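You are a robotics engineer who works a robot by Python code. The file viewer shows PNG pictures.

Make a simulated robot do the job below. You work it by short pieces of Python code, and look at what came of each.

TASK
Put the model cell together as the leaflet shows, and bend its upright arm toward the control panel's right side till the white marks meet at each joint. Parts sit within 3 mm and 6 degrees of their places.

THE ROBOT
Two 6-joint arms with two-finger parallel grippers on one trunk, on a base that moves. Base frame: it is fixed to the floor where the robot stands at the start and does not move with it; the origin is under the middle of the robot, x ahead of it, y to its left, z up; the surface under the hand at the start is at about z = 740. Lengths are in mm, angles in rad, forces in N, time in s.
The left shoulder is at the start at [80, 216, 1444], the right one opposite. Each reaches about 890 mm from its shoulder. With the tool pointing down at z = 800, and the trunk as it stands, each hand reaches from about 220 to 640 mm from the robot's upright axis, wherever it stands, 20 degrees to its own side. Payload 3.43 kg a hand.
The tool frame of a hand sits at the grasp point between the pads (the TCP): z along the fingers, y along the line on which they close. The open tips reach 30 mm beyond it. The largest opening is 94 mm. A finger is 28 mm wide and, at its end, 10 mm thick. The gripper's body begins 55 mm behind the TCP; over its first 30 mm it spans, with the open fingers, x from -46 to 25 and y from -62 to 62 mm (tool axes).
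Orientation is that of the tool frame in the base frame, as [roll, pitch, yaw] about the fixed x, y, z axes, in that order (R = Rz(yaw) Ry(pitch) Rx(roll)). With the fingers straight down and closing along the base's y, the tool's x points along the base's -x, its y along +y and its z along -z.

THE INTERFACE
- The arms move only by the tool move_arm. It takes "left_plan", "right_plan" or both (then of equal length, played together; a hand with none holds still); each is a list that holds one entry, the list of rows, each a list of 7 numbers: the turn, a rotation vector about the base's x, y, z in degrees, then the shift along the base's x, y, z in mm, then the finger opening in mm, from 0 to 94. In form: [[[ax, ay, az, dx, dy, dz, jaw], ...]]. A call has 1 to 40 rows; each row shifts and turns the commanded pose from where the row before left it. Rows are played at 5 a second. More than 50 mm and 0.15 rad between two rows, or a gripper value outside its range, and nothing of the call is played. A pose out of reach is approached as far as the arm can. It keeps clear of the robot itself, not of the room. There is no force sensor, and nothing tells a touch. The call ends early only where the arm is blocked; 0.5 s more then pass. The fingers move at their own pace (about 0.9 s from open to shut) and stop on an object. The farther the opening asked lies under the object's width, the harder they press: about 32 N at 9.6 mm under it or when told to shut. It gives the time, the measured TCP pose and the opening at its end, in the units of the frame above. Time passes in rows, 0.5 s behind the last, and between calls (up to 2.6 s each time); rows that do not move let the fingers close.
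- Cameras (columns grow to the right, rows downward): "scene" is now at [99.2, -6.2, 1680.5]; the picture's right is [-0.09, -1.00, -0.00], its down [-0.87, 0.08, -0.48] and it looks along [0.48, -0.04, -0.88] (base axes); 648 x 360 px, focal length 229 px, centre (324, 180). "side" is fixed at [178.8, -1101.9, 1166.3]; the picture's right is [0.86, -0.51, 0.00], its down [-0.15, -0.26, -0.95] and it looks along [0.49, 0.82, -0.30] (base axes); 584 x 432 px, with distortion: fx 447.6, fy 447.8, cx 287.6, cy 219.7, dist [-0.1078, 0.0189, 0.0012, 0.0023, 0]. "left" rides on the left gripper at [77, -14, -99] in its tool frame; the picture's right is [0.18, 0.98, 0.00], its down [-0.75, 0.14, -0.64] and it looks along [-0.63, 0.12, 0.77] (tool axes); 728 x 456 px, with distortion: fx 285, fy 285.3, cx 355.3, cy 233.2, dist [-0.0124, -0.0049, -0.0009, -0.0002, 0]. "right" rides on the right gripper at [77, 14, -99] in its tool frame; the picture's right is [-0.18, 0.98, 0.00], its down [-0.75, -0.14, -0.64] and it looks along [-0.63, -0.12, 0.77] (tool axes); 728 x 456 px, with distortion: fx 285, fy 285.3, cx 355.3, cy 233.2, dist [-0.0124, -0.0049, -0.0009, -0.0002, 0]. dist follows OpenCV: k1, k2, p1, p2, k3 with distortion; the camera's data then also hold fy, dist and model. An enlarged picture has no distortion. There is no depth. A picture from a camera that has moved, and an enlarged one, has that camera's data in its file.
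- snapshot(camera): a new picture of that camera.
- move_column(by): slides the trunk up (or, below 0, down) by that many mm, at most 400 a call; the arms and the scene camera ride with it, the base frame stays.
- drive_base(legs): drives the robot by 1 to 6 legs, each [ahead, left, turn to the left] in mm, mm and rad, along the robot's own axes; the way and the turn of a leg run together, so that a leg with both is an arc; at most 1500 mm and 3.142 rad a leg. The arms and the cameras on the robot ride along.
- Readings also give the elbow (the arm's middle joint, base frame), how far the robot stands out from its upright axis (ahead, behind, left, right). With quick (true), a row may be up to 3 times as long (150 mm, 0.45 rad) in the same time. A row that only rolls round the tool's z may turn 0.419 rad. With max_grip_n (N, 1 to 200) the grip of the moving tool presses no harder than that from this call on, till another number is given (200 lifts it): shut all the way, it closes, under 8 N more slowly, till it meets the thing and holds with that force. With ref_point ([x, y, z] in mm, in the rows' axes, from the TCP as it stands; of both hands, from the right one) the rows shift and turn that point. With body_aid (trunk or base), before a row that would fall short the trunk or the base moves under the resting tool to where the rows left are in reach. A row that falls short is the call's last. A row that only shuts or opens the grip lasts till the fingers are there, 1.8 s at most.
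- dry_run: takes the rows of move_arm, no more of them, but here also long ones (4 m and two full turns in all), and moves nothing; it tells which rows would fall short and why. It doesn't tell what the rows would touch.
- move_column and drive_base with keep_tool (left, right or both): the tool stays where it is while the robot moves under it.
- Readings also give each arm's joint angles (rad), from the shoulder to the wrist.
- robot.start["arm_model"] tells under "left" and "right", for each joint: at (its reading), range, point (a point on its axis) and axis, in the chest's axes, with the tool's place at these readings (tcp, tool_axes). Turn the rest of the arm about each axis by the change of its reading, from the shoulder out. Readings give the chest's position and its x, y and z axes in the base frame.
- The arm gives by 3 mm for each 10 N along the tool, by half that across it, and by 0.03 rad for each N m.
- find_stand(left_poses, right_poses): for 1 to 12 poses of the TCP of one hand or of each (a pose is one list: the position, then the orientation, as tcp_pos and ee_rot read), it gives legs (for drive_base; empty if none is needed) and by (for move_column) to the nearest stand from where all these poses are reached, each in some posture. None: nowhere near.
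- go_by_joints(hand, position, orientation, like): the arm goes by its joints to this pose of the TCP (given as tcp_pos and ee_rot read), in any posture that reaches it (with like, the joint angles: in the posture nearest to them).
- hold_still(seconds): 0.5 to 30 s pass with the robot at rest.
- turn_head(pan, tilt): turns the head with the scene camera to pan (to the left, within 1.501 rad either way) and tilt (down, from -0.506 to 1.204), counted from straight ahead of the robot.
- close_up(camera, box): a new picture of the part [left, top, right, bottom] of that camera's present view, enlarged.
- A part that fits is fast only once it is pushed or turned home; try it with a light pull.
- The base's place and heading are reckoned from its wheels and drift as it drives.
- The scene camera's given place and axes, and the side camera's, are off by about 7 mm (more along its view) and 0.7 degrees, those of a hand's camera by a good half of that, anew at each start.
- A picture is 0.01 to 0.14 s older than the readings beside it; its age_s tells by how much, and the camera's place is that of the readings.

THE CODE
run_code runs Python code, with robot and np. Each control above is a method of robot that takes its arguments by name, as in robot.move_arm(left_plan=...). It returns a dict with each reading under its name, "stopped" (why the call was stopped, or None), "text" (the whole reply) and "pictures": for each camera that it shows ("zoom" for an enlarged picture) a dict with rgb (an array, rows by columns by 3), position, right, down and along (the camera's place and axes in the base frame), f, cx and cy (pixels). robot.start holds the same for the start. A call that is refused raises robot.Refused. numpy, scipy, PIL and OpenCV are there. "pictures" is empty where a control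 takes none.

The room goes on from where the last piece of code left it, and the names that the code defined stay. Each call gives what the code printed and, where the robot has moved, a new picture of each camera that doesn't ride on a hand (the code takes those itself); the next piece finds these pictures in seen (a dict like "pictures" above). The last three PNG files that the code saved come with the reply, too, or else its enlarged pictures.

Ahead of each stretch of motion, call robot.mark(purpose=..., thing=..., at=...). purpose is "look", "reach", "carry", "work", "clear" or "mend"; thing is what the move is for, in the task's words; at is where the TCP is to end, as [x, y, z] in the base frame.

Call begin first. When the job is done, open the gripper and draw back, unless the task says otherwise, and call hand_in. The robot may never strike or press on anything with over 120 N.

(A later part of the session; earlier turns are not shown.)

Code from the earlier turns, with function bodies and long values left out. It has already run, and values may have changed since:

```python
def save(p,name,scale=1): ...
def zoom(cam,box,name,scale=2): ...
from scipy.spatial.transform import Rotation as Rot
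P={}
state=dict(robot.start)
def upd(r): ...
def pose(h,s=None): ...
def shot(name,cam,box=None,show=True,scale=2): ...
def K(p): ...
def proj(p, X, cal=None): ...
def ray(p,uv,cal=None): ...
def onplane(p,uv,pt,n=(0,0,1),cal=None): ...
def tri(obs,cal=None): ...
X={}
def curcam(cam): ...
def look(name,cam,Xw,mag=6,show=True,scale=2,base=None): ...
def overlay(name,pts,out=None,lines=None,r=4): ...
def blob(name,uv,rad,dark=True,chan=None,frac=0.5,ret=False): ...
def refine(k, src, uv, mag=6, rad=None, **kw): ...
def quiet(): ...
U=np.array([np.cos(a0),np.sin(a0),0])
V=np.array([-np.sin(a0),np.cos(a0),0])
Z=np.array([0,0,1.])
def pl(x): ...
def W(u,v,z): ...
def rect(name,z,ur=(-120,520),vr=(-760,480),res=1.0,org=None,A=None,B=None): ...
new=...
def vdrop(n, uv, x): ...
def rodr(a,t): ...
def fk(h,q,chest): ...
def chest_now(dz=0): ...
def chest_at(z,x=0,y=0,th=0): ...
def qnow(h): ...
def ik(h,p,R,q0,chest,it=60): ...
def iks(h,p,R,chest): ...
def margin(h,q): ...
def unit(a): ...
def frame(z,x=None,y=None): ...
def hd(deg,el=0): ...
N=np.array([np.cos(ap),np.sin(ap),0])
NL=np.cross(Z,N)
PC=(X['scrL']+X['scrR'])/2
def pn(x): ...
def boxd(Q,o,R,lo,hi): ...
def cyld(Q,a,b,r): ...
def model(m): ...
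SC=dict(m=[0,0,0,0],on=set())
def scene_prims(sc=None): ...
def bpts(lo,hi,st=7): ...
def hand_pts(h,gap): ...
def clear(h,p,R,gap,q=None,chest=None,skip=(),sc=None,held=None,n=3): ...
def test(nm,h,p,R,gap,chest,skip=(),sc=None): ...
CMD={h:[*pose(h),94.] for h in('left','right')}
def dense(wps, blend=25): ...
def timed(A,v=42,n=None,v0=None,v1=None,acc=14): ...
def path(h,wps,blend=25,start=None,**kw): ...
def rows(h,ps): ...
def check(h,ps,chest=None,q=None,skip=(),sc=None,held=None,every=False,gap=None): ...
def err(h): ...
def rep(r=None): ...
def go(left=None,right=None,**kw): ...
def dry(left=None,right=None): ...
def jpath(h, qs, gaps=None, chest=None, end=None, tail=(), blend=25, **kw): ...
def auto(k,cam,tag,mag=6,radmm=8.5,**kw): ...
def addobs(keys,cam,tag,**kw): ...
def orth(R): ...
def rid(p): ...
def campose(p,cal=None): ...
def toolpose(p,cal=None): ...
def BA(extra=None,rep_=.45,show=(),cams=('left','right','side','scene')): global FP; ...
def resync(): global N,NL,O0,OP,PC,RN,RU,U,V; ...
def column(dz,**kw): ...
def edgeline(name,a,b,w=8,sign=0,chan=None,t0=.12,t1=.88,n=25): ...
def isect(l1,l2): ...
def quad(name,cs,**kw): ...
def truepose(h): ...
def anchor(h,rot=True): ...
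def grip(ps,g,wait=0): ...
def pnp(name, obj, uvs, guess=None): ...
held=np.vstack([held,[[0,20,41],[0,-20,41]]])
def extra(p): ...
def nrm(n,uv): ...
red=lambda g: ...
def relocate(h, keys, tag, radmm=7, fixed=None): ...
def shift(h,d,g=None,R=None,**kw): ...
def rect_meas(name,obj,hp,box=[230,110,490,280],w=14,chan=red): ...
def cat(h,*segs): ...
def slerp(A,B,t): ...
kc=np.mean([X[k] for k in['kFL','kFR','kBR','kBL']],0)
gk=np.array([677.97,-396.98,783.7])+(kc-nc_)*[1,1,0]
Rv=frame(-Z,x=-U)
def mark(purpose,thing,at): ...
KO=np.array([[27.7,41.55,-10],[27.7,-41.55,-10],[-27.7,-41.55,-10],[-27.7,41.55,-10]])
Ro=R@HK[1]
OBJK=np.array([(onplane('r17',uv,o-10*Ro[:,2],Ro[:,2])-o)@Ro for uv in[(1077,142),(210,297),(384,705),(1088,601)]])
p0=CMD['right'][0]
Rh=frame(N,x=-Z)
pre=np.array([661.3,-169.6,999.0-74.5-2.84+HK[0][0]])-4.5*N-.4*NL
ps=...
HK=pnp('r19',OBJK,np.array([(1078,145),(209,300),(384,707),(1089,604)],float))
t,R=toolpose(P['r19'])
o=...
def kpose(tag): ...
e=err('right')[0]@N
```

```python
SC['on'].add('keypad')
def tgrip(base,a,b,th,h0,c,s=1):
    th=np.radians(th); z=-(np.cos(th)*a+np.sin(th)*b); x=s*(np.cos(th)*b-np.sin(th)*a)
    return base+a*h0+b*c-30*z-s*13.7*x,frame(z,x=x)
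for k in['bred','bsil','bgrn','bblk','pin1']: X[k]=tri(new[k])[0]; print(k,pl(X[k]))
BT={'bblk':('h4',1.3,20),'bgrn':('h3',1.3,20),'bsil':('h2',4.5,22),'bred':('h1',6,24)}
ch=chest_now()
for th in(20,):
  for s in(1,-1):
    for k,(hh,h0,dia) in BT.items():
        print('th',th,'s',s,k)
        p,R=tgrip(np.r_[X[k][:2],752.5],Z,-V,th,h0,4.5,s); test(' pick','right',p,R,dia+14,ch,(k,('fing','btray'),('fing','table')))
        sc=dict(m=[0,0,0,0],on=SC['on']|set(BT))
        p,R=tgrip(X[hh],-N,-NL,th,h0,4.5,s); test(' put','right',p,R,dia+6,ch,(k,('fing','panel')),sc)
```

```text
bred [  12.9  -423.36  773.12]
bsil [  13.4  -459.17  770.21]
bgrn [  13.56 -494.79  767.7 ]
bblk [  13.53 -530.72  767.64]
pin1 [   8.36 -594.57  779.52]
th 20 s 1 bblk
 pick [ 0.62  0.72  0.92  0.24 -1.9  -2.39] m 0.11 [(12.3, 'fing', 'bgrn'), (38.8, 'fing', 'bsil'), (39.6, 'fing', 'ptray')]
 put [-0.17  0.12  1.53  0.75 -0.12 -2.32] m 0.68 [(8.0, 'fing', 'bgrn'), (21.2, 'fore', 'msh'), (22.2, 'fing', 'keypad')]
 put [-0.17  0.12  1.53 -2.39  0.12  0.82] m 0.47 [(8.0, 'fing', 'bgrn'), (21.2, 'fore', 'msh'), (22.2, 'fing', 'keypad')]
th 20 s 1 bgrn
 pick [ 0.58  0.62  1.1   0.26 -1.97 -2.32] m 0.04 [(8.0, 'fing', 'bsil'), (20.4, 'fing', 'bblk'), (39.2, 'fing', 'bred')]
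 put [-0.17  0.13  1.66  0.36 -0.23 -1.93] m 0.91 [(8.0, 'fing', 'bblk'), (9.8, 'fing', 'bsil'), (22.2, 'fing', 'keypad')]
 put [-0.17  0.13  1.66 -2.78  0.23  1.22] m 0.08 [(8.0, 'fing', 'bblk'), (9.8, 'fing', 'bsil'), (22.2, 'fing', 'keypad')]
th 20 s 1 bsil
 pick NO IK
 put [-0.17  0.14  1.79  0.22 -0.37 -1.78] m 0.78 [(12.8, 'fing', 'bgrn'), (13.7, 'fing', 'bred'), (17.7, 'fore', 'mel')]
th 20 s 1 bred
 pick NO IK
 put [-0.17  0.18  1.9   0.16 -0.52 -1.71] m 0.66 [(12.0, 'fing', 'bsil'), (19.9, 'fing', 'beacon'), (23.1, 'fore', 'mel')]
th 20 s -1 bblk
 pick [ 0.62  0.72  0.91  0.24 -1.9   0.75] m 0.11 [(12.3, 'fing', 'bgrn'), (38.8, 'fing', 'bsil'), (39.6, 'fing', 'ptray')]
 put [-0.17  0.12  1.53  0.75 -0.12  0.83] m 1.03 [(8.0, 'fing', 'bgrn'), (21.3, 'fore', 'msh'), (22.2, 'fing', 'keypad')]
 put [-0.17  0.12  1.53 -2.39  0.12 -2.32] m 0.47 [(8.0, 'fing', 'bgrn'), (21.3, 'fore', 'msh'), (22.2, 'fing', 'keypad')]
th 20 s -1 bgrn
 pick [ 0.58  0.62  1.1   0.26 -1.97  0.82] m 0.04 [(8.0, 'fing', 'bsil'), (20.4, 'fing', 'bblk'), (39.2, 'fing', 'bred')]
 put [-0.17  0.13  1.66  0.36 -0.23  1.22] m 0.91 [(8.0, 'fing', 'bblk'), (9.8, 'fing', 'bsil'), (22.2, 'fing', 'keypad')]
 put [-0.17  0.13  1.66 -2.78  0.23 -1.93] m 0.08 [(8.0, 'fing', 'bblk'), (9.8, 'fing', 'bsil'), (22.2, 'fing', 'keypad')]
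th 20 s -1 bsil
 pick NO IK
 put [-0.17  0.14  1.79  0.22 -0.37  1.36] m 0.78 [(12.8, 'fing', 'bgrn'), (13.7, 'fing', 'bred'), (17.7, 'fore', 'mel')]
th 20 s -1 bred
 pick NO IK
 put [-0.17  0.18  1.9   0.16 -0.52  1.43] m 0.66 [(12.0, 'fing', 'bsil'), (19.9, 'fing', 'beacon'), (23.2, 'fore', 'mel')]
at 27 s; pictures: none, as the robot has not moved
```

```python
th=22; done=set()
for k,(hh,h0,dia) in BT.items():
    sc=dict(m=[0,0,0,0],on=SC['on']|done); print(k)
    for az in(0,20,40,60,90):
        b=rodr(Z,-np.radians(az))@(-V); p,R=tgrip(np.r_[X[k][:2],752.5],Z,b,th,h0,4.5)
        q,e=ik('right',p,R,[.5,.6,1.1,.2,-1.8,-1.5],ch); q2,e2=ik('right',p+20*Z,R,q,ch)
        print('  pick az',az,np.round(q,2),round(e,1),'m',margin('right',q2).min().round(2),clear('right',p,R,dia+12,q,ch,(k,('fing','btray'),('fing','table')),sc,n=2))
    for el in(0,20,35):
        b=-NL*np.cos(np.radians(el))+Z*np.sin(np.radians(el)); p,R=tgrip(X[hh],-N,b,th,h0,4.5)
        q,e=ik('right',p,R,[-.17,.13,1.66,.3,-.3,-1.6],ch)
        print('  put el',el,np.round(q,2),round(e,1),clear('right',p,R,dia+8,q,ch,(k,('fing','panel')),sc,n=3))
    done.add(k)
```

```text
bblk
  pick az 0 [ 0.63  0.75  0.86  0.26 -1.9  -2.4 ] 0.0 m 0.05 [(11.7, 'fing', 'bgrn'), (38.8, 'fing', 'bsil')]
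  pick az 20 [ 0.66  0.66  1.02  0.34 -1.87 -2.06] 0.0 m 0.08 [(3.1, 'fing', 'bgrn'), (31.9, 'fing', 'ptray')]
  pick az 40 [ 0.68  0.57  1.18  0.39 -1.82 -1.71] 0.0 m 0.13 [(-2.8, 'fing', 'bgrn'), (25.1, 'fing', 'bsil')]
  pick az 60 [ 0.68  0.48  1.32  0.39 -1.75 -1.37] 0.0 m 0.21 [(-4.3, 'fing', 'bgrn'), (21.3, 'fing', 'ptray')]
  pick az 90 [ 0.65  0.37  1.5   0.3  -1.62 -0.84] 0.0 m 0.33 [(-0.1, 'fing', 'bgrn'), (20.4, 'fing', 'ptray')]
  put el 0 [-0.14  0.13  1.53  1.01 -0.16 -2.57] 0.0 [(21.6, 'fing', 'keypad'), (28.0, 'fing', 'post'), (28.5, 'fore', 'msh')]
  put el 20 [-0.16  0.13  1.61  0.34 -0.32 -2.23] 0.0 [(23.3, 'fing', 'post'), (26.7, 'fing', 'keypad'), (30.5, 'fore', 'mup')]
  put el 35 [-0.18  0.14  1.66  0.09 -0.44 -2.23] 0.0 [(20.2, 'fore', 'mel'), (21.2, 'wrist', 'mel'), (21.4, 'fore', 'mup')]
bgrn
  pick az 0 [ 0.59  0.64  1.06  0.28 -1.97 -2.33] 0.0 m 0.0 [(7.4, 'fing', 'bsil'), (39.2, 'fing', 'bred')]
  pick az 20 [ 0.62  0.56  1.19  0.36 -1.93 -1.99] 0.0 m 0.02 [(-1.2, 'fing', 'bsil'), (32.4, 'fing', 'bred')]
  pick az 40 [ 0.64  0.48  1.33  0.39 -1.86 -1.65] 0.0 m 0.09 [(-4.8, 'fing', 'bsil'), (25.6, 'fing', 'bred')]
  pick az 60 [ 0.64  0.4   1.46  0.39 -1.77 -1.31] 0.0 m 0.18 [(-7.7, 'fing', 'bsil'), (25.5, 'fing', 'bred')]
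  pick az 90 [ 0.6   0.3   1.61  0.28 -1.64 -0.79] 0.0 m 0.31 [(-4.4, 'fing', 'bsil'), (28.8, 'fing', 'bred')]
  put el 0 [-0.14  0.13  1.66  0.57 -0.25 -2.13] 0.0 [(7.1, 'fing', 'bblk'), (21.6, 'fing', 'keypad'), (29.4, 'fing', 'screen')]
  put el 20 [-0.16  0.14  1.72  0.24 -0.44 -2.13] 0.0 [(4.6, 'fing', 'bblk'), (14.6, 'fing', 'keypad'), (22.9, 'fore', 'mel')]
  put el 35 [-0.18  0.16  1.76  0.07 -0.57 -2.21] 0.0 [(-0.1, 'fing', 'bblk'), (10.4, 'fing', 'keypad'), (12.1, 'fore', 'mel')]
bsil
  pick az 0 [ 0.54  0.55  1.22  0.3  -2.01 -2.26] 4.8 m 0.0 [(8.8, 'fing', 'bred'), (58.8, 'cam', 'pin1')]
  pick az 20 [ 0.57  0.48  1.34  0.37 -1.97 -1.92] 0.0 m 0.0 [(-0.3, 'fing', 'bred'), (73.0, 'cam', 'pin1')]
  pick az 40 [ 0.59  0.4   1.46  0.4  -1.89 -1.59] 0.0 m 0.06 [(-4.6, 'fing', 'bred'), (77.5, 'body', 'pin1')]
  pick az 60 [ 0.59  0.33  1.58  0.39 -1.8  -1.25] 0.0 m 0.15 [(-7.6, 'fing', 'bred'), (74.1, 'body', 'pin1')]
  pick az 90 [ 0.54  0.23  1.72  0.27 -1.67 -0.73] 0.0 m 0.28 [(-4.5, 'fing', 'bred'), (67.6, 'body', 'bred')]
  put el 0 [-0.15  0.14  1.79  0.37 -0.38 -1.91] 0.0 [(11.8, 'fing', 'bgrn'), (22.8, 'fing', 'keypad'), (22.8, 'fing', 'screen')]
  put el 20 [-0.16  0.17  1.84  0.19 -0.58 -2.06] 0.0 [(9.1, 'fing', 'bgrn'), (15.4, 'fing', 'keypad'), (21.4, 'fore', 'mel')]
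  put el 35 [-0.18  0.19  1.87  0.05 -0.71 -2.19] 0.0 [(4.5, 'fing', 'bgrn'), (11.1, 'fing', 'keypad'), (15.8, 'fore', 'mel')]
bred
  pick az 0 [ 0.49  0.47  1.36  0.32 -2.01 -2.19] 12.5 m 0.0 [(66.9, 'fing', 'plate'), (70.3, 'cam', 'pin1')]
  pick az 20 [ 0.52  0.41  1.46  0.39 -2.   -1.85] 0.0 m 0.0 [(59.0, 'fing', 'plate'), (80.7, 'body', 'btray')]
  pick az 40 [ 0.54  0.33  1.58  0.41 -1.92 -1.52] 0.0 m 0.04 [(54.5, 'fing', 'plate'), (80.7, 'body', 'btray')]
  pick az 60 [ 0.53  0.26  1.69  0.38 -1.82 -1.19] 0.0 m 0.14 [(53.9, 'fing', 'plate'), (80.7, 'body', 'btray')]
  pick az 90 [ 0.48  0.16  1.81  0.25 -1.68 -0.66] 0.0 m 0.27 [(58.0, 'fing', 'plate'), (81.8, 'body', 'btray')]
  put el 0 [-0.15  0.18  1.9   0.27 -0.53 -1.8 ] 0.0 [(11.0, 'fing', 'bsil'), (19.7, 'fing', 'beacon'), (23.4, 'fing', 'screen')]
  put el 20 [-0.16  0.22  1.95  0.15 -0.73 -2.02] 0.0 [(7.9, 'fing', 'bsil'), (15.7, 'fing', 'screen'), (19.2, 'fing', 'beacon')]
  put el 35 [-0.18  0.25  1.97  0.04 -0.87 -2.18] 0.0 [(3.7, 'fing', 'bsil'), (10.8, 'fing', 'screen'), (21.4, 'fing', 'beacon')]
at 27 s; pictures: none, as the robot has not moved
```

```python
# beacon from the left camera's enlargement
def fitcyl(name,pts,base,r):
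    pass
b0=onplane('l4',(898,432),740.7); print('beacon base',b0,pl(b0))
for uv in[(826,383),(990,463),(748,500),(912,590),(822,560),(800,420),(955,500)]:
    x=vdrop('l4',uv,b0); print(uv,np.linalg.norm((x-b0)[:2]).round(1),x[2].round(1))
print('leaflet foot',pl(onplane('l4',(662,553),743)))
BC=np.r_[b0[:2],740.7]
def eul(R): return Rot.from_matrix(R).as_euler('xyz').tolist()
for hdg in(-50,-60):
    z=hd(hdg,-32); R=frame(z,x=Z); p=BC+Z*19-z*17
    r=robot.find_stand(left_poses=[list(map(float,p))+eul(R)]); print(hdg,r['text'])
shot('s16','side',[0,0,300,300],scale=1)
```

```text
beacon base [ 913.78 -171.6   740.7 ] [ 452.6  -316.27  740.7 ]
(826, 383) 9.3 739.6
(990, 463) 10.4 737.0
(748, 500) 9.5 765.4
(912, 590) 10.4 765.3
(822, 560) 0.4 768.4
(800, 420) 9.5 748.0
(955, 500) 9.2 746.5
leaflet foot [ 482.56 -379.66  743.  ]
-50 legs: [[150.0, -150.0, 0.0], [0.0, 0.0, -0.262]]
by: -200.0
-60 legs: [[225.0, -225.0, 0.0]]
by: -200.0
at 27 s; pictures: scene, side, s16.png
```

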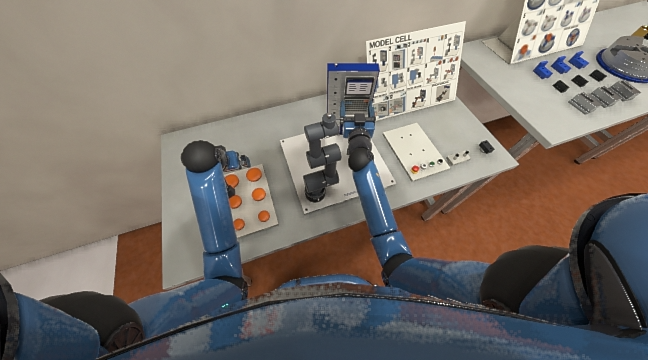

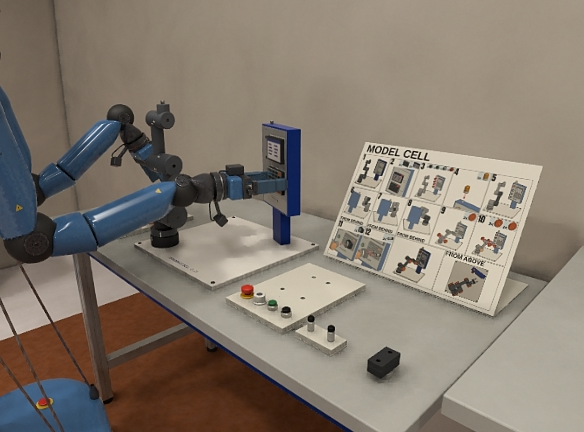

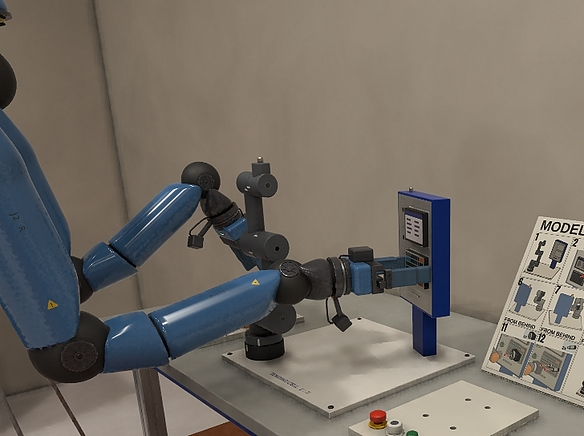

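```python
print('leg',onplane('s10',(447,742),0),pl(onplane('s10',(447,742),0)))
for y in(0,60,120,180):
    a=onplane('s10',(390,680),np.array([0,y,0]),(0,1,0)); b=onplane('s10',(40,0),np.array([0,y,0]),(0,1,0)); print('strut at y',y,a,b,a+(b-a)*(720-a[2])/(b[2]-a[2]))
for y in(-60,-120,-180):
    a=onplane('s10',(285,872),np.array([0,y,0]),(0,1,0)); b=onplane('s10',(0,190),np.array([0,y,0]),(0,1,0)); print('strut2 at y',y,a,b,a+(b-a)*(720-a[2])/(b[2]-a[2]))
res=[]
sc=dict(m=[0,0,0,0],on=SC['on']|set(BT))
for (bx,by,bt) in[(100,0,0),(100,0,-10),(60,0,-20),(100,0,-20),(60,40,-25),(30,40,-35),(60,60,-35),(110,-30,-10)]:
  for zc in(1000,1080,1160):
    for hdg in(-48,-55,-62):
        z=hd(hdg,-32); R=frame(z,x=Z); p=BC+Z*19-z*17; c=chest_at(zc,bx,by,np.radians(bt))
        q,e=ik('left',p,R,[-.1,1.,.5,-1.,.8,-.8],c)
        if e<.5 and q[2]>.25: print((bx,by,bt),zc,hdg,np.round(q,2),clear('left',p,R,40,q,c,(('fing','table'),('body','table')),sc,n=2))
```

```text
leg [275.98 414.24   0.  ] [-23.09 407.41   0.  ]
strut at y 0 [218.72   0.   390.3 ] [ 93.14   0.   942.25] [143.71   0.   720.  ]
strut at y 60 [220.59  60.   348.14] [ 88.15  60.   930.25] [135.99  60.   720.  ]
strut at y 120 [222.47 120.   305.98] [ 83.16 120.   918.25] [128.27 120.   720.  ]
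strut at y 180 [224.34 180.   263.83] [ 78.17 180.   906.25] [120.55 180.   720.  ]
strut2 at y -60 [129.27 -60.   302.01] [ 58.52 -60.   844.1 ] [ 74.72 -60.   720.  ]
strut2 at y -120 [ 132.46 -120.    351.71] [  65.8  -120.    862.47] [  84.39 -120.    720.  ]
strut2 at y -180 [ 135.65 -180.    401.41] [  73.08 -180.    880.83] [  94.07 -180.    720.  ]
(100, 0, 0) 1000 -48 [-0.39  1.08  0.65 -2.62  0.84 -0.62] [(2.5, 'upper', 'msh'), (11.4, 'fore', 'panel')]
(100, 0, 0) 1000 -55 [-0.36  1.18  0.45 -2.44  0.84 -0.86] [(23.4, 'upper', 'msh'), (31.1, 'fore', 'panel')]
(100, 0, -10) 1000 -48 [-0.21  0.89  1.03 -2.69  1.01 -0.51] [(-8.7, 'upper', 'plate'), (-2.8, 'upper', 'table')]
(100, 0, -10) 1000 -55 [-0.18  0.94  0.94 -2.55  1.05 -0.68] [(5.4, 'upper', 'plate'), (6.8, 'elbow', 'plate')]
(100, 0, -10) 1000 -62 [-0.15  1.    0.81 -2.42  1.08 -0.86] [(19.4, 'upper', 'msh'), (20.4, 'elbow', 'plate')]
(100, 0, -10) 1080 -48 [-0.21  0.85  0.86 -2.61  0.82 -0.63] [(3.0, 'upper', 'msh'), (11.3, 'fore', 'panel')]
(100, 0, -10) 1080 -55 [-0.18  0.91  0.75 -2.45  0.87 -0.84] [(18.0, 'upper', 'msh'), (28.0, 'elbow', 'msh')]
(100, 0, -10) 1160 -48 [-0.21  0.92  0.48 -2.38  0.57 -0.93] [(11.3, 'fore', 'panel'), (14.9, 'upper', 'mel')]
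(60, 0, -20) 1000 -48 [ 0.01  0.89  1.04 -2.65  1.03 -0.54] [(-13.3, 'upper', 'plate'), (-9.2, 'upper', 'mbase')]
(60, 0, -20) 1000 -55 [ 0.04  0.94  0.95 -2.52  1.07 -0.71] [(0.0, 'upper', 'msh'), (1.8, 'upper', 'plate')]
(60, 0, -20) 1000 -62 [ 0.06  1.    0.81 -2.4   1.11 -0.89] [(6.2, 'upper', 'msh'), (16.5, 'upper', 'mbase')]
(60, 0, -20) 1080 -48 [ 0.01  0.84  0.87 -2.58  0.85 -0.68] [(-9.6, 'upper', 'msh'), (0.3, 'elbow', 'msh')]
(60, 0, -20) 1080 -55 [ 0.04  0.91  0.76 -2.43  0.89 -0.88] [(6.4, 'upper', 'msh'), (16.4, 'elbow', 'msh')]
(60, 0, -20) 1080 -62 [ 0.06  1.    0.56 -2.29  0.93 -1.1 ] [(24.8, 'upper', 'mel'), (34.2, 'upper', 'msh')]
(60, 0, -20) 1160 -48 [ 0.01  0.9   0.5  -2.36  0.61 -0.97] [(2.7, 'upper', 'mel'), (10.3, 'fore', 'panel')]
(100, 0, -20) 1000 -48 [-0.02  0.77  1.28 -2.7   1.13 -0.46] [(-46.7, 'upper', 'plate'), (-39.9, 'upper', 'table')]
(100, 0, -20) 1000 -55 [ 0.02  0.8   1.21 -2.57  1.16 -0.62] [(-36.3, 'upper', 'plate'), (-29.7, 'upper', 'table')]
(100, 0, -20) 1000 -62 [ 0.05  0.85  1.11 -2.45  1.21 -0.77] [(-22.8, 'upper', 'plate'), (-15.6, 'upper', 'table')]
(100, 0, -20) 1080 -48 [-0.02  0.7   1.14 -2.65  0.95 -0.57] [(-5.6, 'upper', 'msh'), (-1.2, 'upper', 'mbase')]
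(100, 0, -20) 1080 -55 [ 0.02  0.74  1.07 -2.51  1.   -0.75] [(3.1, 'upper', 'msh'), (11.3, 'upper', 'mbase')]
(100, 0, -20) 1080 -62 [ 0.05  0.8   0.96 -2.39  1.05 -0.92] [(15.1, 'upper', 'msh'), (25.1, 'elbow', 'msh')]
(100, 0, -20) 1160 -48 [-0.02  0.69  0.91 -2.53  0.74 -0.74] [(10.9, 'fore', 'panel'), (12.8, 'upper', 'msh')]
(100, 0, -20) 1160 -55 [ 0.02  0.74  0.81 -2.38  0.8  -0.95] [(25.0, 'upper', 'mel'), (29.9, 'upper', 'msh')]
(100, 0, -20) 1160 -62 [ 0.05  0.82  0.66 -2.25  0.87 -1.16] [(27.7, 'upper', 'mel'), (38.6, 'body', 'wall')]
(60, 40, -25) 1000 -48 [ 0.04  0.87  1.07 -2.7   1.02 -0.49] [(-13.9, 'upper', 'plate'), (-9.0, 'upper', 'table')]
(60, 40, -25) 1000 -55 [ 0.08  0.92  0.99 -2.56  1.06 -0.66] [(-0.8, 'upper', 'plate'), (2.0, 'elbow', 'plate')]
(60, 40, -25) 1000 -62 [ 0.1   0.98  0.87 -2.43  1.1  -0.83] [(14.4, 'elbow', 'plate'), (17.3, 'upper', 'plate')]
(60, 40, -25) 1080 -48 [ 0.04  0.83  0.91 -2.63  0.84 -0.61] [(4.2, 'upper', 'msh'), (11.6, 'fore', 'panel')]
(60, 40, -25) 1080 -55 [ 0.08  0.88  0.81 -2.47  0.88 -0.81] [(17.4, 'upper', 'msh'), (27.4, 'elbow', 'msh')]
(60, 40, -25) 1080 -62 [ 0.1   0.96  0.65 -2.33  0.93 -1.02] [(38.0, 'upper', 'msh'), (38.6, 'body', 'wall')]
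(60, 40, -25) 1160 -48 [ 0.04  0.87  0.58 -2.44  0.6  -0.86] [(11.6, 'fore', 'panel'), (18.2, 'upper', 'mel')]
(60, 40, -25) 1160 -55 [ 0.08  1.01  0.29 -2.16  0.61 -1.23] [(31.3, 'fore', 'panel'), (34.7, 'upper', 'mel')]
(30, 40, -35) 1000 -48 [ 0.27  0.85  1.12 -2.66  1.07 -0.52] [(-25.3, 'upper', 'plate'), (-16.2, 'upper', 'table')]
(30, 40, -35) 1000 -55 [ 0.3   0.89  1.03 -2.53  1.1  -0.69] [(-11.7, 'upper', 'plate'), (-3.1, 'upper', 'table')]
(30, 40, -35) 1000 -62 [ 0.33  0.95  0.91 -2.41  1.15 -0.85] [(3.8, 'upper', 'msh'), (6.8, 'upper', 'plate')]
(30, 40, -35) 1080 -48 [ 0.27  0.8   0.97 -2.59  0.89 -0.65] [(-12.8, 'upper', 'msh'), (-2.8, 'elbow', 'msh')]
(30, 40, -35) 1080 -55 [ 0.3   0.85  0.86 -2.45  0.94 -0.84] [(-0.1, 'upper', 'msh'), (9.9, 'elbow', 'msh')]
(30, 40, -35) 1080 -62 [ 0.33  0.93  0.71 -2.32  0.98 -1.03] [(20.3, 'upper', 'msh'), (29.5, 'upper', 'mel')]
(30, 40, -35) 1160 -48 [ 0.27  0.82  0.67 -2.43  0.66 -0.88] [(5.0, 'upper', 'mel'), (10.3, 'fore', 'panel')]
(30, 40, -35) 1160 -55 [ 0.3   0.92  0.48 -2.24  0.71 -1.15] [(13.4, 'upper', 'mel'), (23.4, 'elbow', 'mel')]
(60, 60, -35) 1000 -48 [ 0.22  0.78  1.25 -2.72  1.1  -0.45] [(-38.8, 'upper', 'plate'), (-35.4, 'upper', 'table')]
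(60, 60, -35) 1000 -55 [ 0.25  0.82  1.18 -2.59  1.14 -0.6 ] [(-28.8, 'upper', 'plate'), (-25.2, 'upper', 'table')]
(60, 60, -35) 1000 -62 [ 0.28  0.87  1.08 -2.46  1.18 -0.76] [(-15.7, 'upper', 'plate'), (-11.0, 'upper', 'table')]
(60, 60, -35) 1080 -48 [ 0.22  0.72  1.11 -2.66  0.92 -0.55] [(1.9, 'upper', 'msh'), (7.6, 'upper', 'mbase')]
(60, 60, -35) 1080 -55 [ 0.25  0.76  1.03 -2.52  0.97 -0.73] [(11.0, 'upper', 'msh'), (20.2, 'upper', 'mbase')]
(60, 60, -35) 1080 -62 [ 0.28  0.82  0.93 -2.4   1.03 -0.91] [(23.2, 'upper', 'msh'), (33.2, 'elbow', 'msh')]
(60, 60, -35) 1160 -48 [ 0.22  0.71  0.87 -2.55  0.71 -0.72] [(11.6, 'fore', 'panel'), (21.6, 'wrist', 'panel')]
(60, 60, -35) 1160 -55 [ 0.25  0.77  0.77 -2.38  0.77 -0.95] [(31.1, 'fore', 'panel'), (32.5, 'upper', 'mel')]
(60, 60, -35) 1160 -62 [ 0.28  0.85  0.6  -2.24  0.83 -1.17] [(36.4, 'upper', 'mel'), (38.6, 'body', 'wall')]
(110, -30, -10) 1000 -48 [-0.17  0.83  1.16 -2.67  1.09 -0.51] [(-32.4, 'upper', 'plate'), (-23.3, 'upper', 'table')]
(110, -30, -10) 1000 -55 [-0.14  0.87  1.08 -2.54  1.13 -0.67] [(-19.7, 'upper', 'plate'), (-11.0, 'upper', 'table')]
(110, -30, -10) 1000 -62 [-0.11  0.92  0.97 -2.42  1.17 -0.83] [(-2.5, 'upper', 'plate'), (3.3, 'upper', 'msh')]
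(110, -30, -10) 1080 -48 [-0.17  0.77  1.02 -2.61  0.91 -0.63] [(-13.6, 'upper', 'msh'), (-3.6, 'elbow', 'msh')]
(110, -30, -10) 1080 -55 [-0.14  0.82  0.92 -2.46  0.96 -0.82] [(-2.3, 'upper', 'msh'), (7.7, 'elbow', 'msh')]
(110, -30, -10) 1080 -62 [-0.11  0.89  0.79 -2.34  1.01 -1.  ] [(15.0, 'upper', 'msh'), (25.0, 'elbow', 'msh')]
(110, -30, -10) 1160 -48 [-0.17  0.78  0.75 -2.46  0.69 -0.84] [(8.3, 'upper', 'mel'), (10.3, 'fore', 'panel')]
(110, -30, -10) 1160 -55 [-0.14  0.85  0.6  -2.29  0.75 -1.08] [(13.2, 'upper', 'mel'), (23.2, 'elbow', 'mel')]
at 27 s; pictures: none, as the robot has not moved
```

```python
for zc in(1290,1310):
  ch=chest_at(zc); done=set(); print('chest',zc)
  for k,(hh,h0,dia) in BT.items():
    sc=dict(m=[0,0,0,0],on=SC['on']|done)
    p,R=tgrip(np.r_[X[k][:2],752.5],Z,-V,th,h0,4.5)
    q,e=ik('right',p,R,[.5,.6,1.1,.2,-1.8,-1.5],ch); q2,e2=ik('right',p+20*Z,R,q,ch)
    print(k,' pick',np.round(q,2),round(e,1),'m',margin('right',q2).min().round(2))
    for el in(0,15,30,45):
        b=-NL*np.cos(np.radians(el))+Z*np.sin(np.radians(el)); p,R=tgrip(X[hh],-N,b,th,h0,4.5)
        q,e=ik('right',p,R,[-.17,.13,1.66,.3,-.3,-1.6],ch)
        print('     put el',el,np.round(q,2),round(e,1),clear('right',p,R,dia+8,q,ch,(k,('fing','panel')),sc,n=3))
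    done.add(k)
```

```text
chest 1290
bblk  pick [ 0.63  0.8   0.61  0.24 -1.71 -2.45] 0.0 m 0.21
     put el 0 [-0.14  0.14  1.36  2.03 -0.15 -3.  ] 115.0 [(21.6, 'fing', 'keypad'), (28.0, 'fing', 'post'), (29.5, 'fore', 'msh')]
     put el 15 [-0.15  0.13  1.44  0.89 -0.15 -2.71] 0.0 [(24.1, 'fing', 'post'), (25.3, 'fing', 'keypad'), (32.6, 'fore', 'mup')]
     put el 30 [-0.17  0.13  1.5   0.25 -0.26 -2.32] 0.0 [(22.8, 'fing', 'post'), (24.2, 'fore', 'mel'), (25.1, 'fore', 'mup')]
     put el 45 [-0.2   0.14  1.54 -0.06 -0.38 -2.25] 0.0 [(7.7, 'fore', 'mel'), (10.7, 'wrist', 'mel'), (13.2, 'fore', 'mup')]
bgrn  pick [ 0.59  0.65  0.88  0.26 -1.82 -2.38] 0.0 m 0.12
     put el 0 [-0.14  0.13  1.51  1.13 -0.15 -2.7 ] 0.0 [(7.1, 'fing', 'bblk'), (21.6, 'fing', 'keypad'), (29.4, 'fing', 'screen')]
     put el 15 [-0.15  0.13  1.57  0.49 -0.26 -2.3 ] 0.0 [(5.7, 'fing', 'bblk'), (16.2, 'fing', 'keypad'), (25.4, 'fore', 'mel')]
     put el 30 [-0.17  0.13  1.62  0.17 -0.38 -2.23] 0.0 [(1.6, 'fing', 'bblk'), (11.7, 'fing', 'keypad'), (15.8, 'fore', 'mel')]
     put el 45 [-0.2   0.15  1.66 -0.05 -0.5  -2.27] 0.0 [(-0.7, 'fing', 'bblk'), (3.8, 'fore', 'mel'), (8.4, 'fing', 'keypad')]
bsil  pick [ 0.54  0.55  1.07  0.28 -1.89 -2.31] 0.0 m 0.06
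     put el 0 [-0.15  0.12  1.66  0.57 -0.25 -2.13] 0.0 [(11.8, 'fing', 'bgrn'), (22.8, 'fing', 'keypad'), (22.8, 'fing', 'screen')]
     put el 15 [-0.15  0.13  1.72  0.31 -0.39 -2.11] 0.0 [(10.2, 'fing', 'bgrn'), (17.1, 'fing', 'keypad'), (23.0, 'fing', 'screen')]
     put el 30 [-0.17  0.14  1.76  0.12 -0.52 -2.18] 0.0 [(5.7, 'fing', 'bgrn'), (12.4, 'fing', 'keypad'), (19.0, 'fing', 'screen')]
     put el 45 [-0.2   0.17  1.78 -0.04 -0.65 -2.28] 0.0 [(4.4, 'fing', 'bgrn'), (10.2, 'fing', 'keypad'), (13.4, 'fore', 'mel')]
bred  pick [ 0.49  0.46  1.22  0.3  -1.93 -2.24] 0.0 m 0.01
     put el 0 [-0.15  0.14  1.8   0.36 -0.39 -1.9 ] 0.0 [(11.0, 'fing', 'bsil'), (19.7, 'fing', 'beacon'), (23.4, 'fing', 'screen')]
     put el 15 [-0.15  0.16  1.84  0.23 -0.54 -2.02] 0.0 [(9.3, 'fing', 'bsil'), (17.4, 'fing', 'screen'), (19.0, 'fing', 'beacon')]
     put el 30 [-0.17  0.18  1.88  0.1  -0.68 -2.15] 0.0 [(4.7, 'fing', 'bsil'), (12.3, 'fing', 'screen'), (20.5, 'fing', 'beacon')]
     put el 45 [-0.2   0.21  1.9  -0.04 -0.8  -2.29] 0.0 [(4.0, 'fing', 'bsil'), (8.4, 'fing', 'screen'), (17.5, 'fore', 'mwr')]
chest 1310
bblk  pick [ 0.63  0.86  0.42  0.24 -1.58 -2.48] 0.0 m 0.3
     put el 0 [-0.14  0.15  1.28  2.34 -0.19 -3.  ] 177.0 [(21.6, 'fing', 'keypad'), (28.0, 'fing', 'post'), (30.0, 'fore', 'msh')]
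     put el 15 [-0.15  0.14  1.36  1.32 -0.12 -3.  ] 26.4 [(24.1, 'fing', 'post'), (25.3, 'fing', 'keypad'), (32.6, 'fore', 'mup')]
     put el 30 [-0.17  0.14  1.43  0.33 -0.19 -2.4 ] 0.0 [(22.8, 'fing', 'post'), (23.5, 'fore', 'mel'), (25.1, 'fore', 'mup')]
     put el 45 [-0.2   0.14  1.47 -0.07 -0.31 -2.24] 0.0 [(7.3, 'fore', 'mel'), (10.7, 'wrist', 'mel'), (13.2, 'fore', 'mup')]
bgrn  pick [ 0.59  0.67  0.78  0.26 -1.74 -2.4 ] 0.0 m 0.19
     put el 0 [-0.14  0.13  1.44  1.57 -0.14 -3.  ] 25.8 [(7.1, 'fing', 'bblk'), (21.6, 'fing', 'keypad'), (29.4, 'fing', 'screen')]
     put el 15 [-0.15  0.13  1.51  0.63 -0.2  -2.45] 0.0 [(5.7, 'fing', 'bblk'), (16.2, 'fing', 'keypad'), (25.1, 'fore', 'mel')]
     put el 30 [-0.17  0.13  1.56  0.2  -0.32 -2.27] 0.0 [(1.6, 'fing', 'bblk'), (11.7, 'fing', 'keypad'), (15.8, 'fore', 'mel')]
     put el 45 [-0.2   0.14  1.6  -0.05 -0.44 -2.26] 0.0 [(-0.7, 'fing', 'bblk'), (3.9, 'fore', 'mel'), (8.4, 'fing', 'keypad')]
bsil  pick [ 0.54  0.56  1.    0.28 -1.82 -2.33] 0.0 m 0.12
     put el 0 [-0.15  0.12  1.6   0.74 -0.2  -2.3 ] 0.0 [(11.8, 'fing', 'bgrn'), (22.8, 'fing', 'keypad'), (22.8, 'fing', 'screen')]
     put el 15 [-0.15  0.12  1.66  0.36 -0.33 -2.17] 0.0 [(10.2, 'fing', 'bgrn'), (17.1, 'fing', 'keypad'), (23.0, 'fing', 'screen')]
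     put el 30 [-0.17  0.13  1.71  0.14 -0.46 -2.2 ] 0.0 [(5.7, 'fing', 'bgrn'), (12.4, 'fing', 'keypad'), (19.0, 'fing', 'screen')]
     put el 45 [-0.2   0.15  1.74 -0.05 -0.59 -2.27] 0.0 [(4.4, 'fing', 'bgrn'), (10.2, 'fing', 'keypad'), (14.2, 'fore', 'mel')]
bred  pick [ 0.49  0.47  1.15  0.29 -1.87 -2.26] 0.0 m 0.07
     put el 0 [-0.15  0.13  1.75  0.42 -0.34 -1.97] 0.0 [(11.0, 'fing', 'bsil'), (19.7, 'fing', 'beacon'), (23.4, 'fing', 'screen')]
     put el 15 [-0.15  0.14  1.8   0.25 -0.48 -2.05] 0.0 [(9.3, 'fing', 'bsil'), (17.4, 'fing', 'screen'), (19.0, 'fing', 'beacon')]
     put el 30 [-0.17  0.16  1.83  0.1  -0.62 -2.16] 0.0 [(4.7, 'fing', 'bsil'), (12.3, 'fing', 'screen'), (20.5, 'fing', 'beacon')]
     put el 45 [-0.2   0.19  1.86 -0.04 -0.74 -2.28] 0.0 [(4.0, 'fing', 'bsil'), (8.4, 'fing', 'screen'), (17.5, 'fore', 'mwr')]
at 27 s; pictures: none, as the robot has not moved
```

```python
p0,R1,_=CMD['right']
mark('clear','keypad',p0-40*N); go(right=cat('right',94,([(p0-40*N,R1,94)],dict(v=25,v1=12))))
OFFT=(gk-.58*U+.23*V-kc)*[1,1,0]; print('offset',OFFT)
th=22
def bgrip(k): return tgrip(np.r_[X[k][:2],752.5]+OFFT,Z,-V,th,BT[k][1],4.5)
pg,Rg=bgrip('bblk')
mark('reach','black button',pg); column(57)
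def goto(h,p,R,g,q0=None,via=(),tail=(),skip=(),held=None,gap=None,**kw):
    ch=chest_now(); q=qnow(h); qs=[]
    for pv,Rv_ in list(via)+[(p,R)]:
        q,e=ik(h,pv,Rv_,q if q0 is None or pv is not p else q0,ch,100); qs.append(q)
        if e>.5: print('IK FAIL',e,q)
    ps=jpath(h,qs,[g]*len(qs),tail=tail,**kw); check(h,ps,skip=skip,held=held,gap=gap); return ps
ps=goto('right',pg+Z*45,Rg,34,q0=[.63,.8,.6,.24,-1.7,-2.45],tail=[(pg+Z*18,Rg,34)],blend=14,v=42,acc=10)
go(right=ps); shot('r23','right')
```

```text
left [515.4 249.4 878.1] err [-0.93 -0.86 -1.93] [-0.04  0.03 -0.11] gap 93.7 q [ 0.06  0.1   2.16 -0.04 -1.77  0.06]
right [ 630.  -166.2  923. ] err [0.03 0.17 0.96] [-0.09  0.05 -0.07] gap 94.1 q [-0.2  -0.    1.82 -0.9  -0.39  0.86]
chest [-0.4, -0.3, 1241.9] t 28.7 stopped None
offset [-0.1  -0.18  0.  ]
left [516.9 250.4 935.2] err [ 0.57  0.14 -0.33] [-0.07  0.2  -0.05] gap 93.7 q [ 0.06  0.1   2.16 -0.04 -1.78  0.06]
right [ 630.7 -165.4  978.2] err [0.73 0.97 0.66] [-0.22  0.16  0.21] gap 94.1 q [-0.2  -0.    1.82 -0.89 -0.39  0.85]
chest [0.0, -0.3, 1297.4] t 29.9 stopped None
right 28 rows; ik err 0.0 margin 0.16 max dq 0.14 q end [ 0.63  0.78  0.68  0.25 -1.76 -2.44] [(-6.6, 4, ('fing', 'panel')), (-4.6, 3, ('fing', 'keypad')), (-0.3, 16, ('fing', 'btray')), (3.5, 21, ('fing', 'bblk'))]
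STOPPED time_s: 32.4
left_tcp_pos: [514.5, 252.0, 935.2]
left_ee_rot: [-3.141, 0.49, -3.004]
left_finger_gap: 93.7
left_joint angles: [0.063, 0.103, 0.0, 2.164, -0.035, -1.778, 0.058]
left_elbow: [153.8, 221.0, 941.9]
right_tcp_pos: [647.9, -249.0, 924.3]
right_ee_rot: [-2.209, 1.106, -2.432]
right_finger_gap: 83.8
right_joint angles: [-0.045, 0.072, 0.0, 1.744, -0.567, -0.606, 0.188]
right_elbow: [142.2, -211.6, 936.9]
right joints allow a turn about the tool's z of: [2.793, -3.142]
trunk travel left (down, up): [-629.0, 211.0]
robot x, y, heading: [-5.0, -2.0, -0.002]
stands out: [689.0, 333.0, 314.0, 312.0]
chest position: [-2.3, 1.8, 1298.2]
chest axes: [[1.0, 0.001, 0.0012], [-0.001, 1.0, -0.0006], [-0.0012, 0.0006, 1.0]]
head pan, tilt: [-0.087, 1.07]
stopped in row 8 (right hand): the arm was blocked; the commanded pose is now the measured one
left [514.5 252.  935.2] err [-1.83  1.74 -0.33] [-0.11  0.08 -0.03] gap 93.7 q [ 0.06  0.1   2.16 -0.04 -1.78  0.06]
right [ 647.9 -249.   924.3] err [107.   240.77 119.55] [ 27.22 -55.66 -94.74] gap 83.8 q [-0.04  0.07  1.74 -0.57 -0.61  0.19]
chest [-2.3, 1.8, 1298.2] t 32.4 stopped stopped in row 8 (right hand): the arm was blocked; the commanded pose is now the measured one
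at 32 s; pictures: scene, side, r23.png
```

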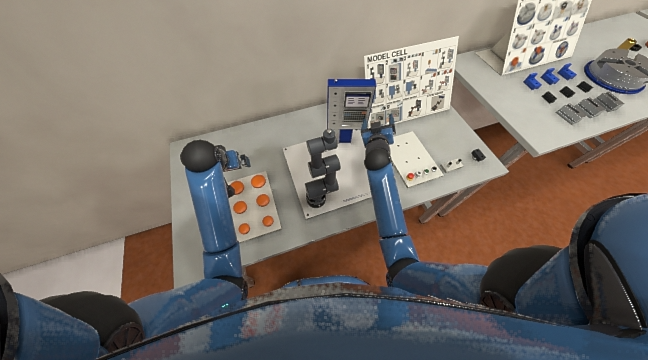

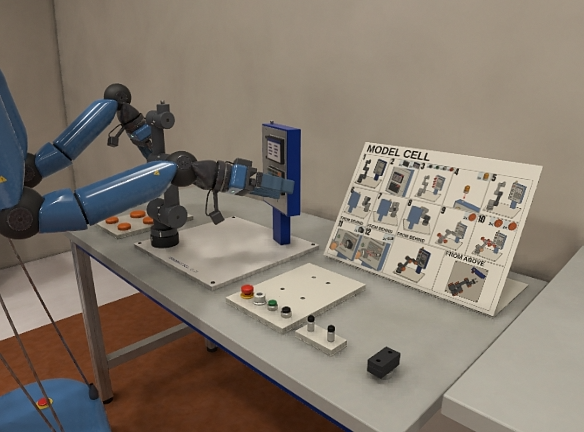

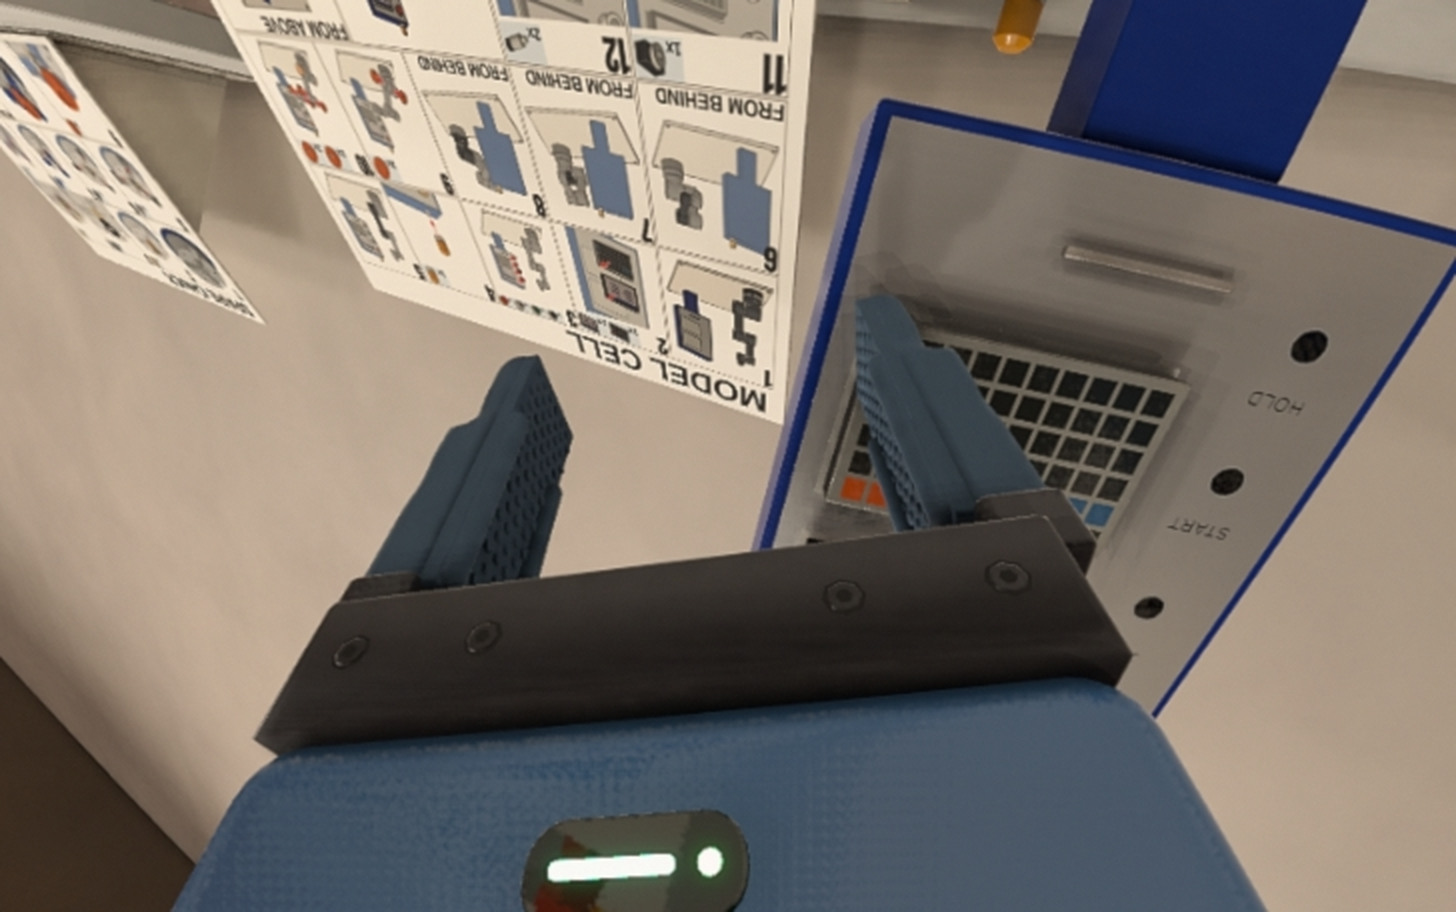

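```python
for h in CMD: t,R=pose(h); CMD[h]=[t,R,state[h+'_finger_gap']]
CMD['left'][2]=94
for k in['h1','h2','h4','sFR','sBL']: auto(k,'side','chk')
for k in['h1','h3','sFL','sBL']: auto(k,'scene','chkc')
print(clear('right',*CMD['right'],qnow('right'),chest_now()))
look('s17','side',X['keyR']+Z*25,4.5); shot('r24','right',[380,120,680,320])
```

```text
chk_h1 off mm [-0.12 -0.1 ] dia [2.72 8.53]
chk_h2 off mm [-0.13 -0.13] dia [3.14 8.77]
chk_h4 off mm [-1.01 -1.45] dia [1.21 2.81]
chk_sFR off mm [-0.01  0.08] dia [5.39 9.81]
chk_sBL off mm [-0.   -0.06] dia [4.41 9.7 ]
chkc_h1 off mm [0.12 0.34] dia [7.05 8.76]
chkc_h3 off mm [0.24 0.34] dia [6.53 9.04]
chkc_sFL off mm [0.2  0.06] dia [8.87 9.44]
chkc_sBL off mm [-0.22  0.53] dia [7.84 9.26]
[(-0.4, 'fing', 'keypad'), (9.1, 'fing', 'panel'), (50.4, 'fing', 'screen')]
at 32 s; pictures: s17.png, r24.png
```

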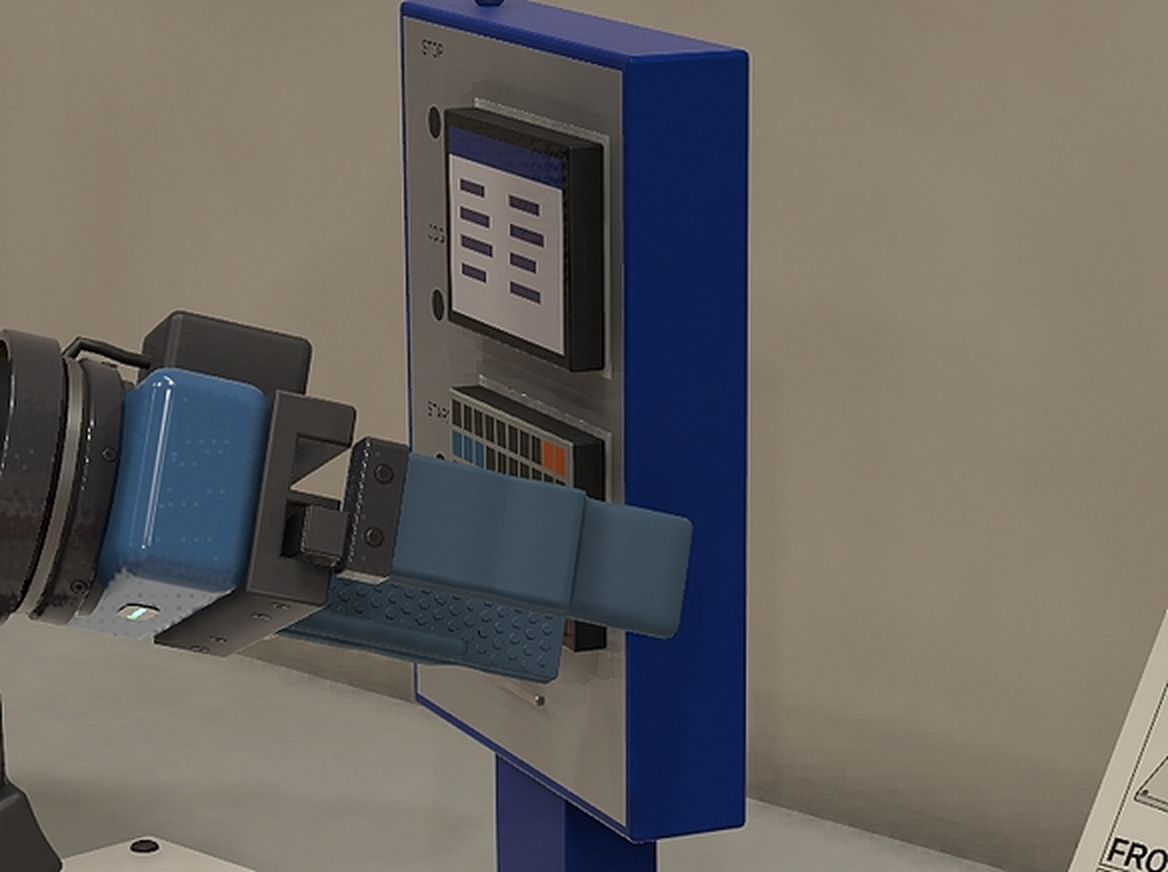

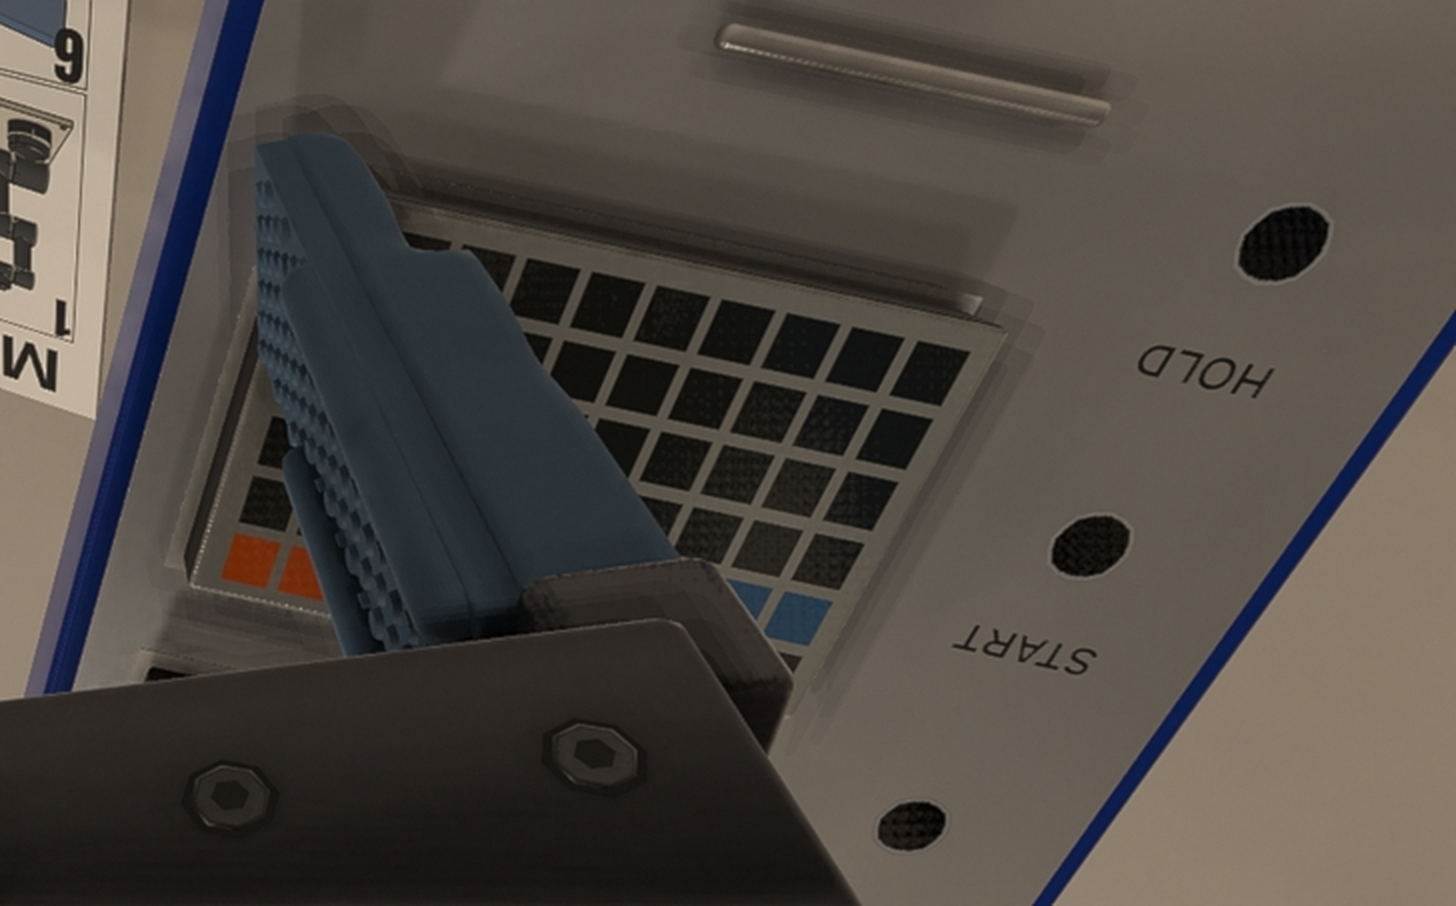

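```python
def vet(h,ps,thr=4,skip=(),held=None,gap=None,sc=None,first=0,last=0,chest=None,q=None,dqmax=.45,low=None,verbose=True):
    # raises unless the path is reachable and clear; the first/last rows (contact rows) only need 'low'
    chest=chest or chest_now(); q=qnow(h) if q is None else q; worst={}; mm=9; dqm=0; em=0; bad=[]; prev=None; m6=9
    for i,(p,R,g) in enumerate(ps):
        q2,e=ik(h,p,R,q,chest); dqm=max(dqm,np.abs(q2-q).max()); q=q2; mm=min(mm,margin(h,q).min()); em=max(em,e); m6=min(m6,abs(q[4]))
        edge=i<first or i>=len(ps)-last
        for pp,RR in [(p,R)]+([] if prev is None else [((p+prev[0])/2,slerp(R,prev[1],.5))]):
            for d,a,b in clear(h,pp,RR,gap or g,q,chest,skip,sc,held,n=4):
                if d<worst.get((a,b),(1e9,))[0]: worst[(a,b)]=(d,i)
                lim=(low if low is not None else -1.5) if edge and a in('fing','held') else (thr if a in('fing','held') else max(thr,8))
                if d<lim: bad.append((i,a,b,d))
        prev=(p,R)
    if verbose: print(h,len(ps),'rows; ik err',round(em,1),'margin',round(mm,2),'min|j6|',round(m6,2),'max dq',round(dqm,2),'q end',np.round(q,2),sorted([(v[0],v[1],k) for k,v in worst.items()])[:4])
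    assert em<.6 and mm>.01 and dqm<dqmax and not bad,('path refused',em,mm,dqm,bad[:6])
    return q
_go=go
def go(left=None,right=None,**kw):
    r=_go(left,right,**kw)
    if r['stopped']:
        for h in CMD: t,R=pose(h); CMD[h]=[t,R,CMD[h][2]]
        raise RuntimeError('stopped')
    return r
p0,R1,g0=CMD['right']
ps=path('right',[(p0-35*N,R1,g0)],v=20,v1=12); vet('right',ps,first=2)
ps2=path('right',[(pg+Z*75+V*30,slerp(R1,Rg,.85),34),(pg+Z*45,Rg,34),(pg+Z*18,Rg,34)],start=ps[-1],blend=14,v=42,acc=10)
vet('right',ps+ps2,first=2,last=2,low=-1)
mark('mend','keypad',ps[-1][0]); go(right=ps)
mark('reach','black button',pg); go(right=ps2); shot('r25','right')
```

```text
right 3 rows; ik err 0.0 margin 0.72 min|j6| 0.61 max dq 0.04 q end [-0.06 -0.02  1.84 -0.58 -0.62  0.21] [(9.0, 0, ('fing', 'keypad')), (18.5, 0, ('fing', 'panel')), (52.9, 0, ('fing', 'screen')), (63.0, 0, ('fore', 'mel'))]
right 22 rows; ik err 0.0 margin 0.09 min|j6| 0.61 max dq 0.32 q end [ 0.63  0.8   0.64  0.25 -1.74 -2.44] [(8.9, 21, ('fing', 'bblk')), (9.0, 0, ('fing', 'keypad')), (18.5, 0, ('fing', 'panel')), (19.6, 21, ('fing', 'bgrn'))]
left [515.4 250.1 934.8] err [ 0.9 -1.9 -0.4] [0.06 0.01 0.03] gap 93.7 q [ 0.06  0.1   2.16 -0.04 -1.78  0.06]
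right [ 614.  -247.   925.1] err [ 0.92 -1.59  0.8 ] [-0.02 -0.09 -0.5 ] gap 83.6 q [-0.07 -0.02  1.85 -0.6  -0.63  0.22]
chest [-1.4, -0.0, 1297.1] t 34.7 stopped None
left [515.4 250.  934.8] err [ 0.9 -2.  -0.4] [0.06 0.01 0.03] gap 93.7 q [ 0.06  0.1   2.16 -0.04 -1.78  0.06]
right [ 541.  -490.6  804.7] err [ 0.1  -0.83 -0.05] [-0.22 -0.31 -0.36] gap 34.4 q [ 0.63  0.78  0.69  0.25 -1.75 -2.43]
chest [-1.4, -0.1, 1297.1] t 39.3 stopped None
at 39 s; pictures: scene, side, r25.png
```

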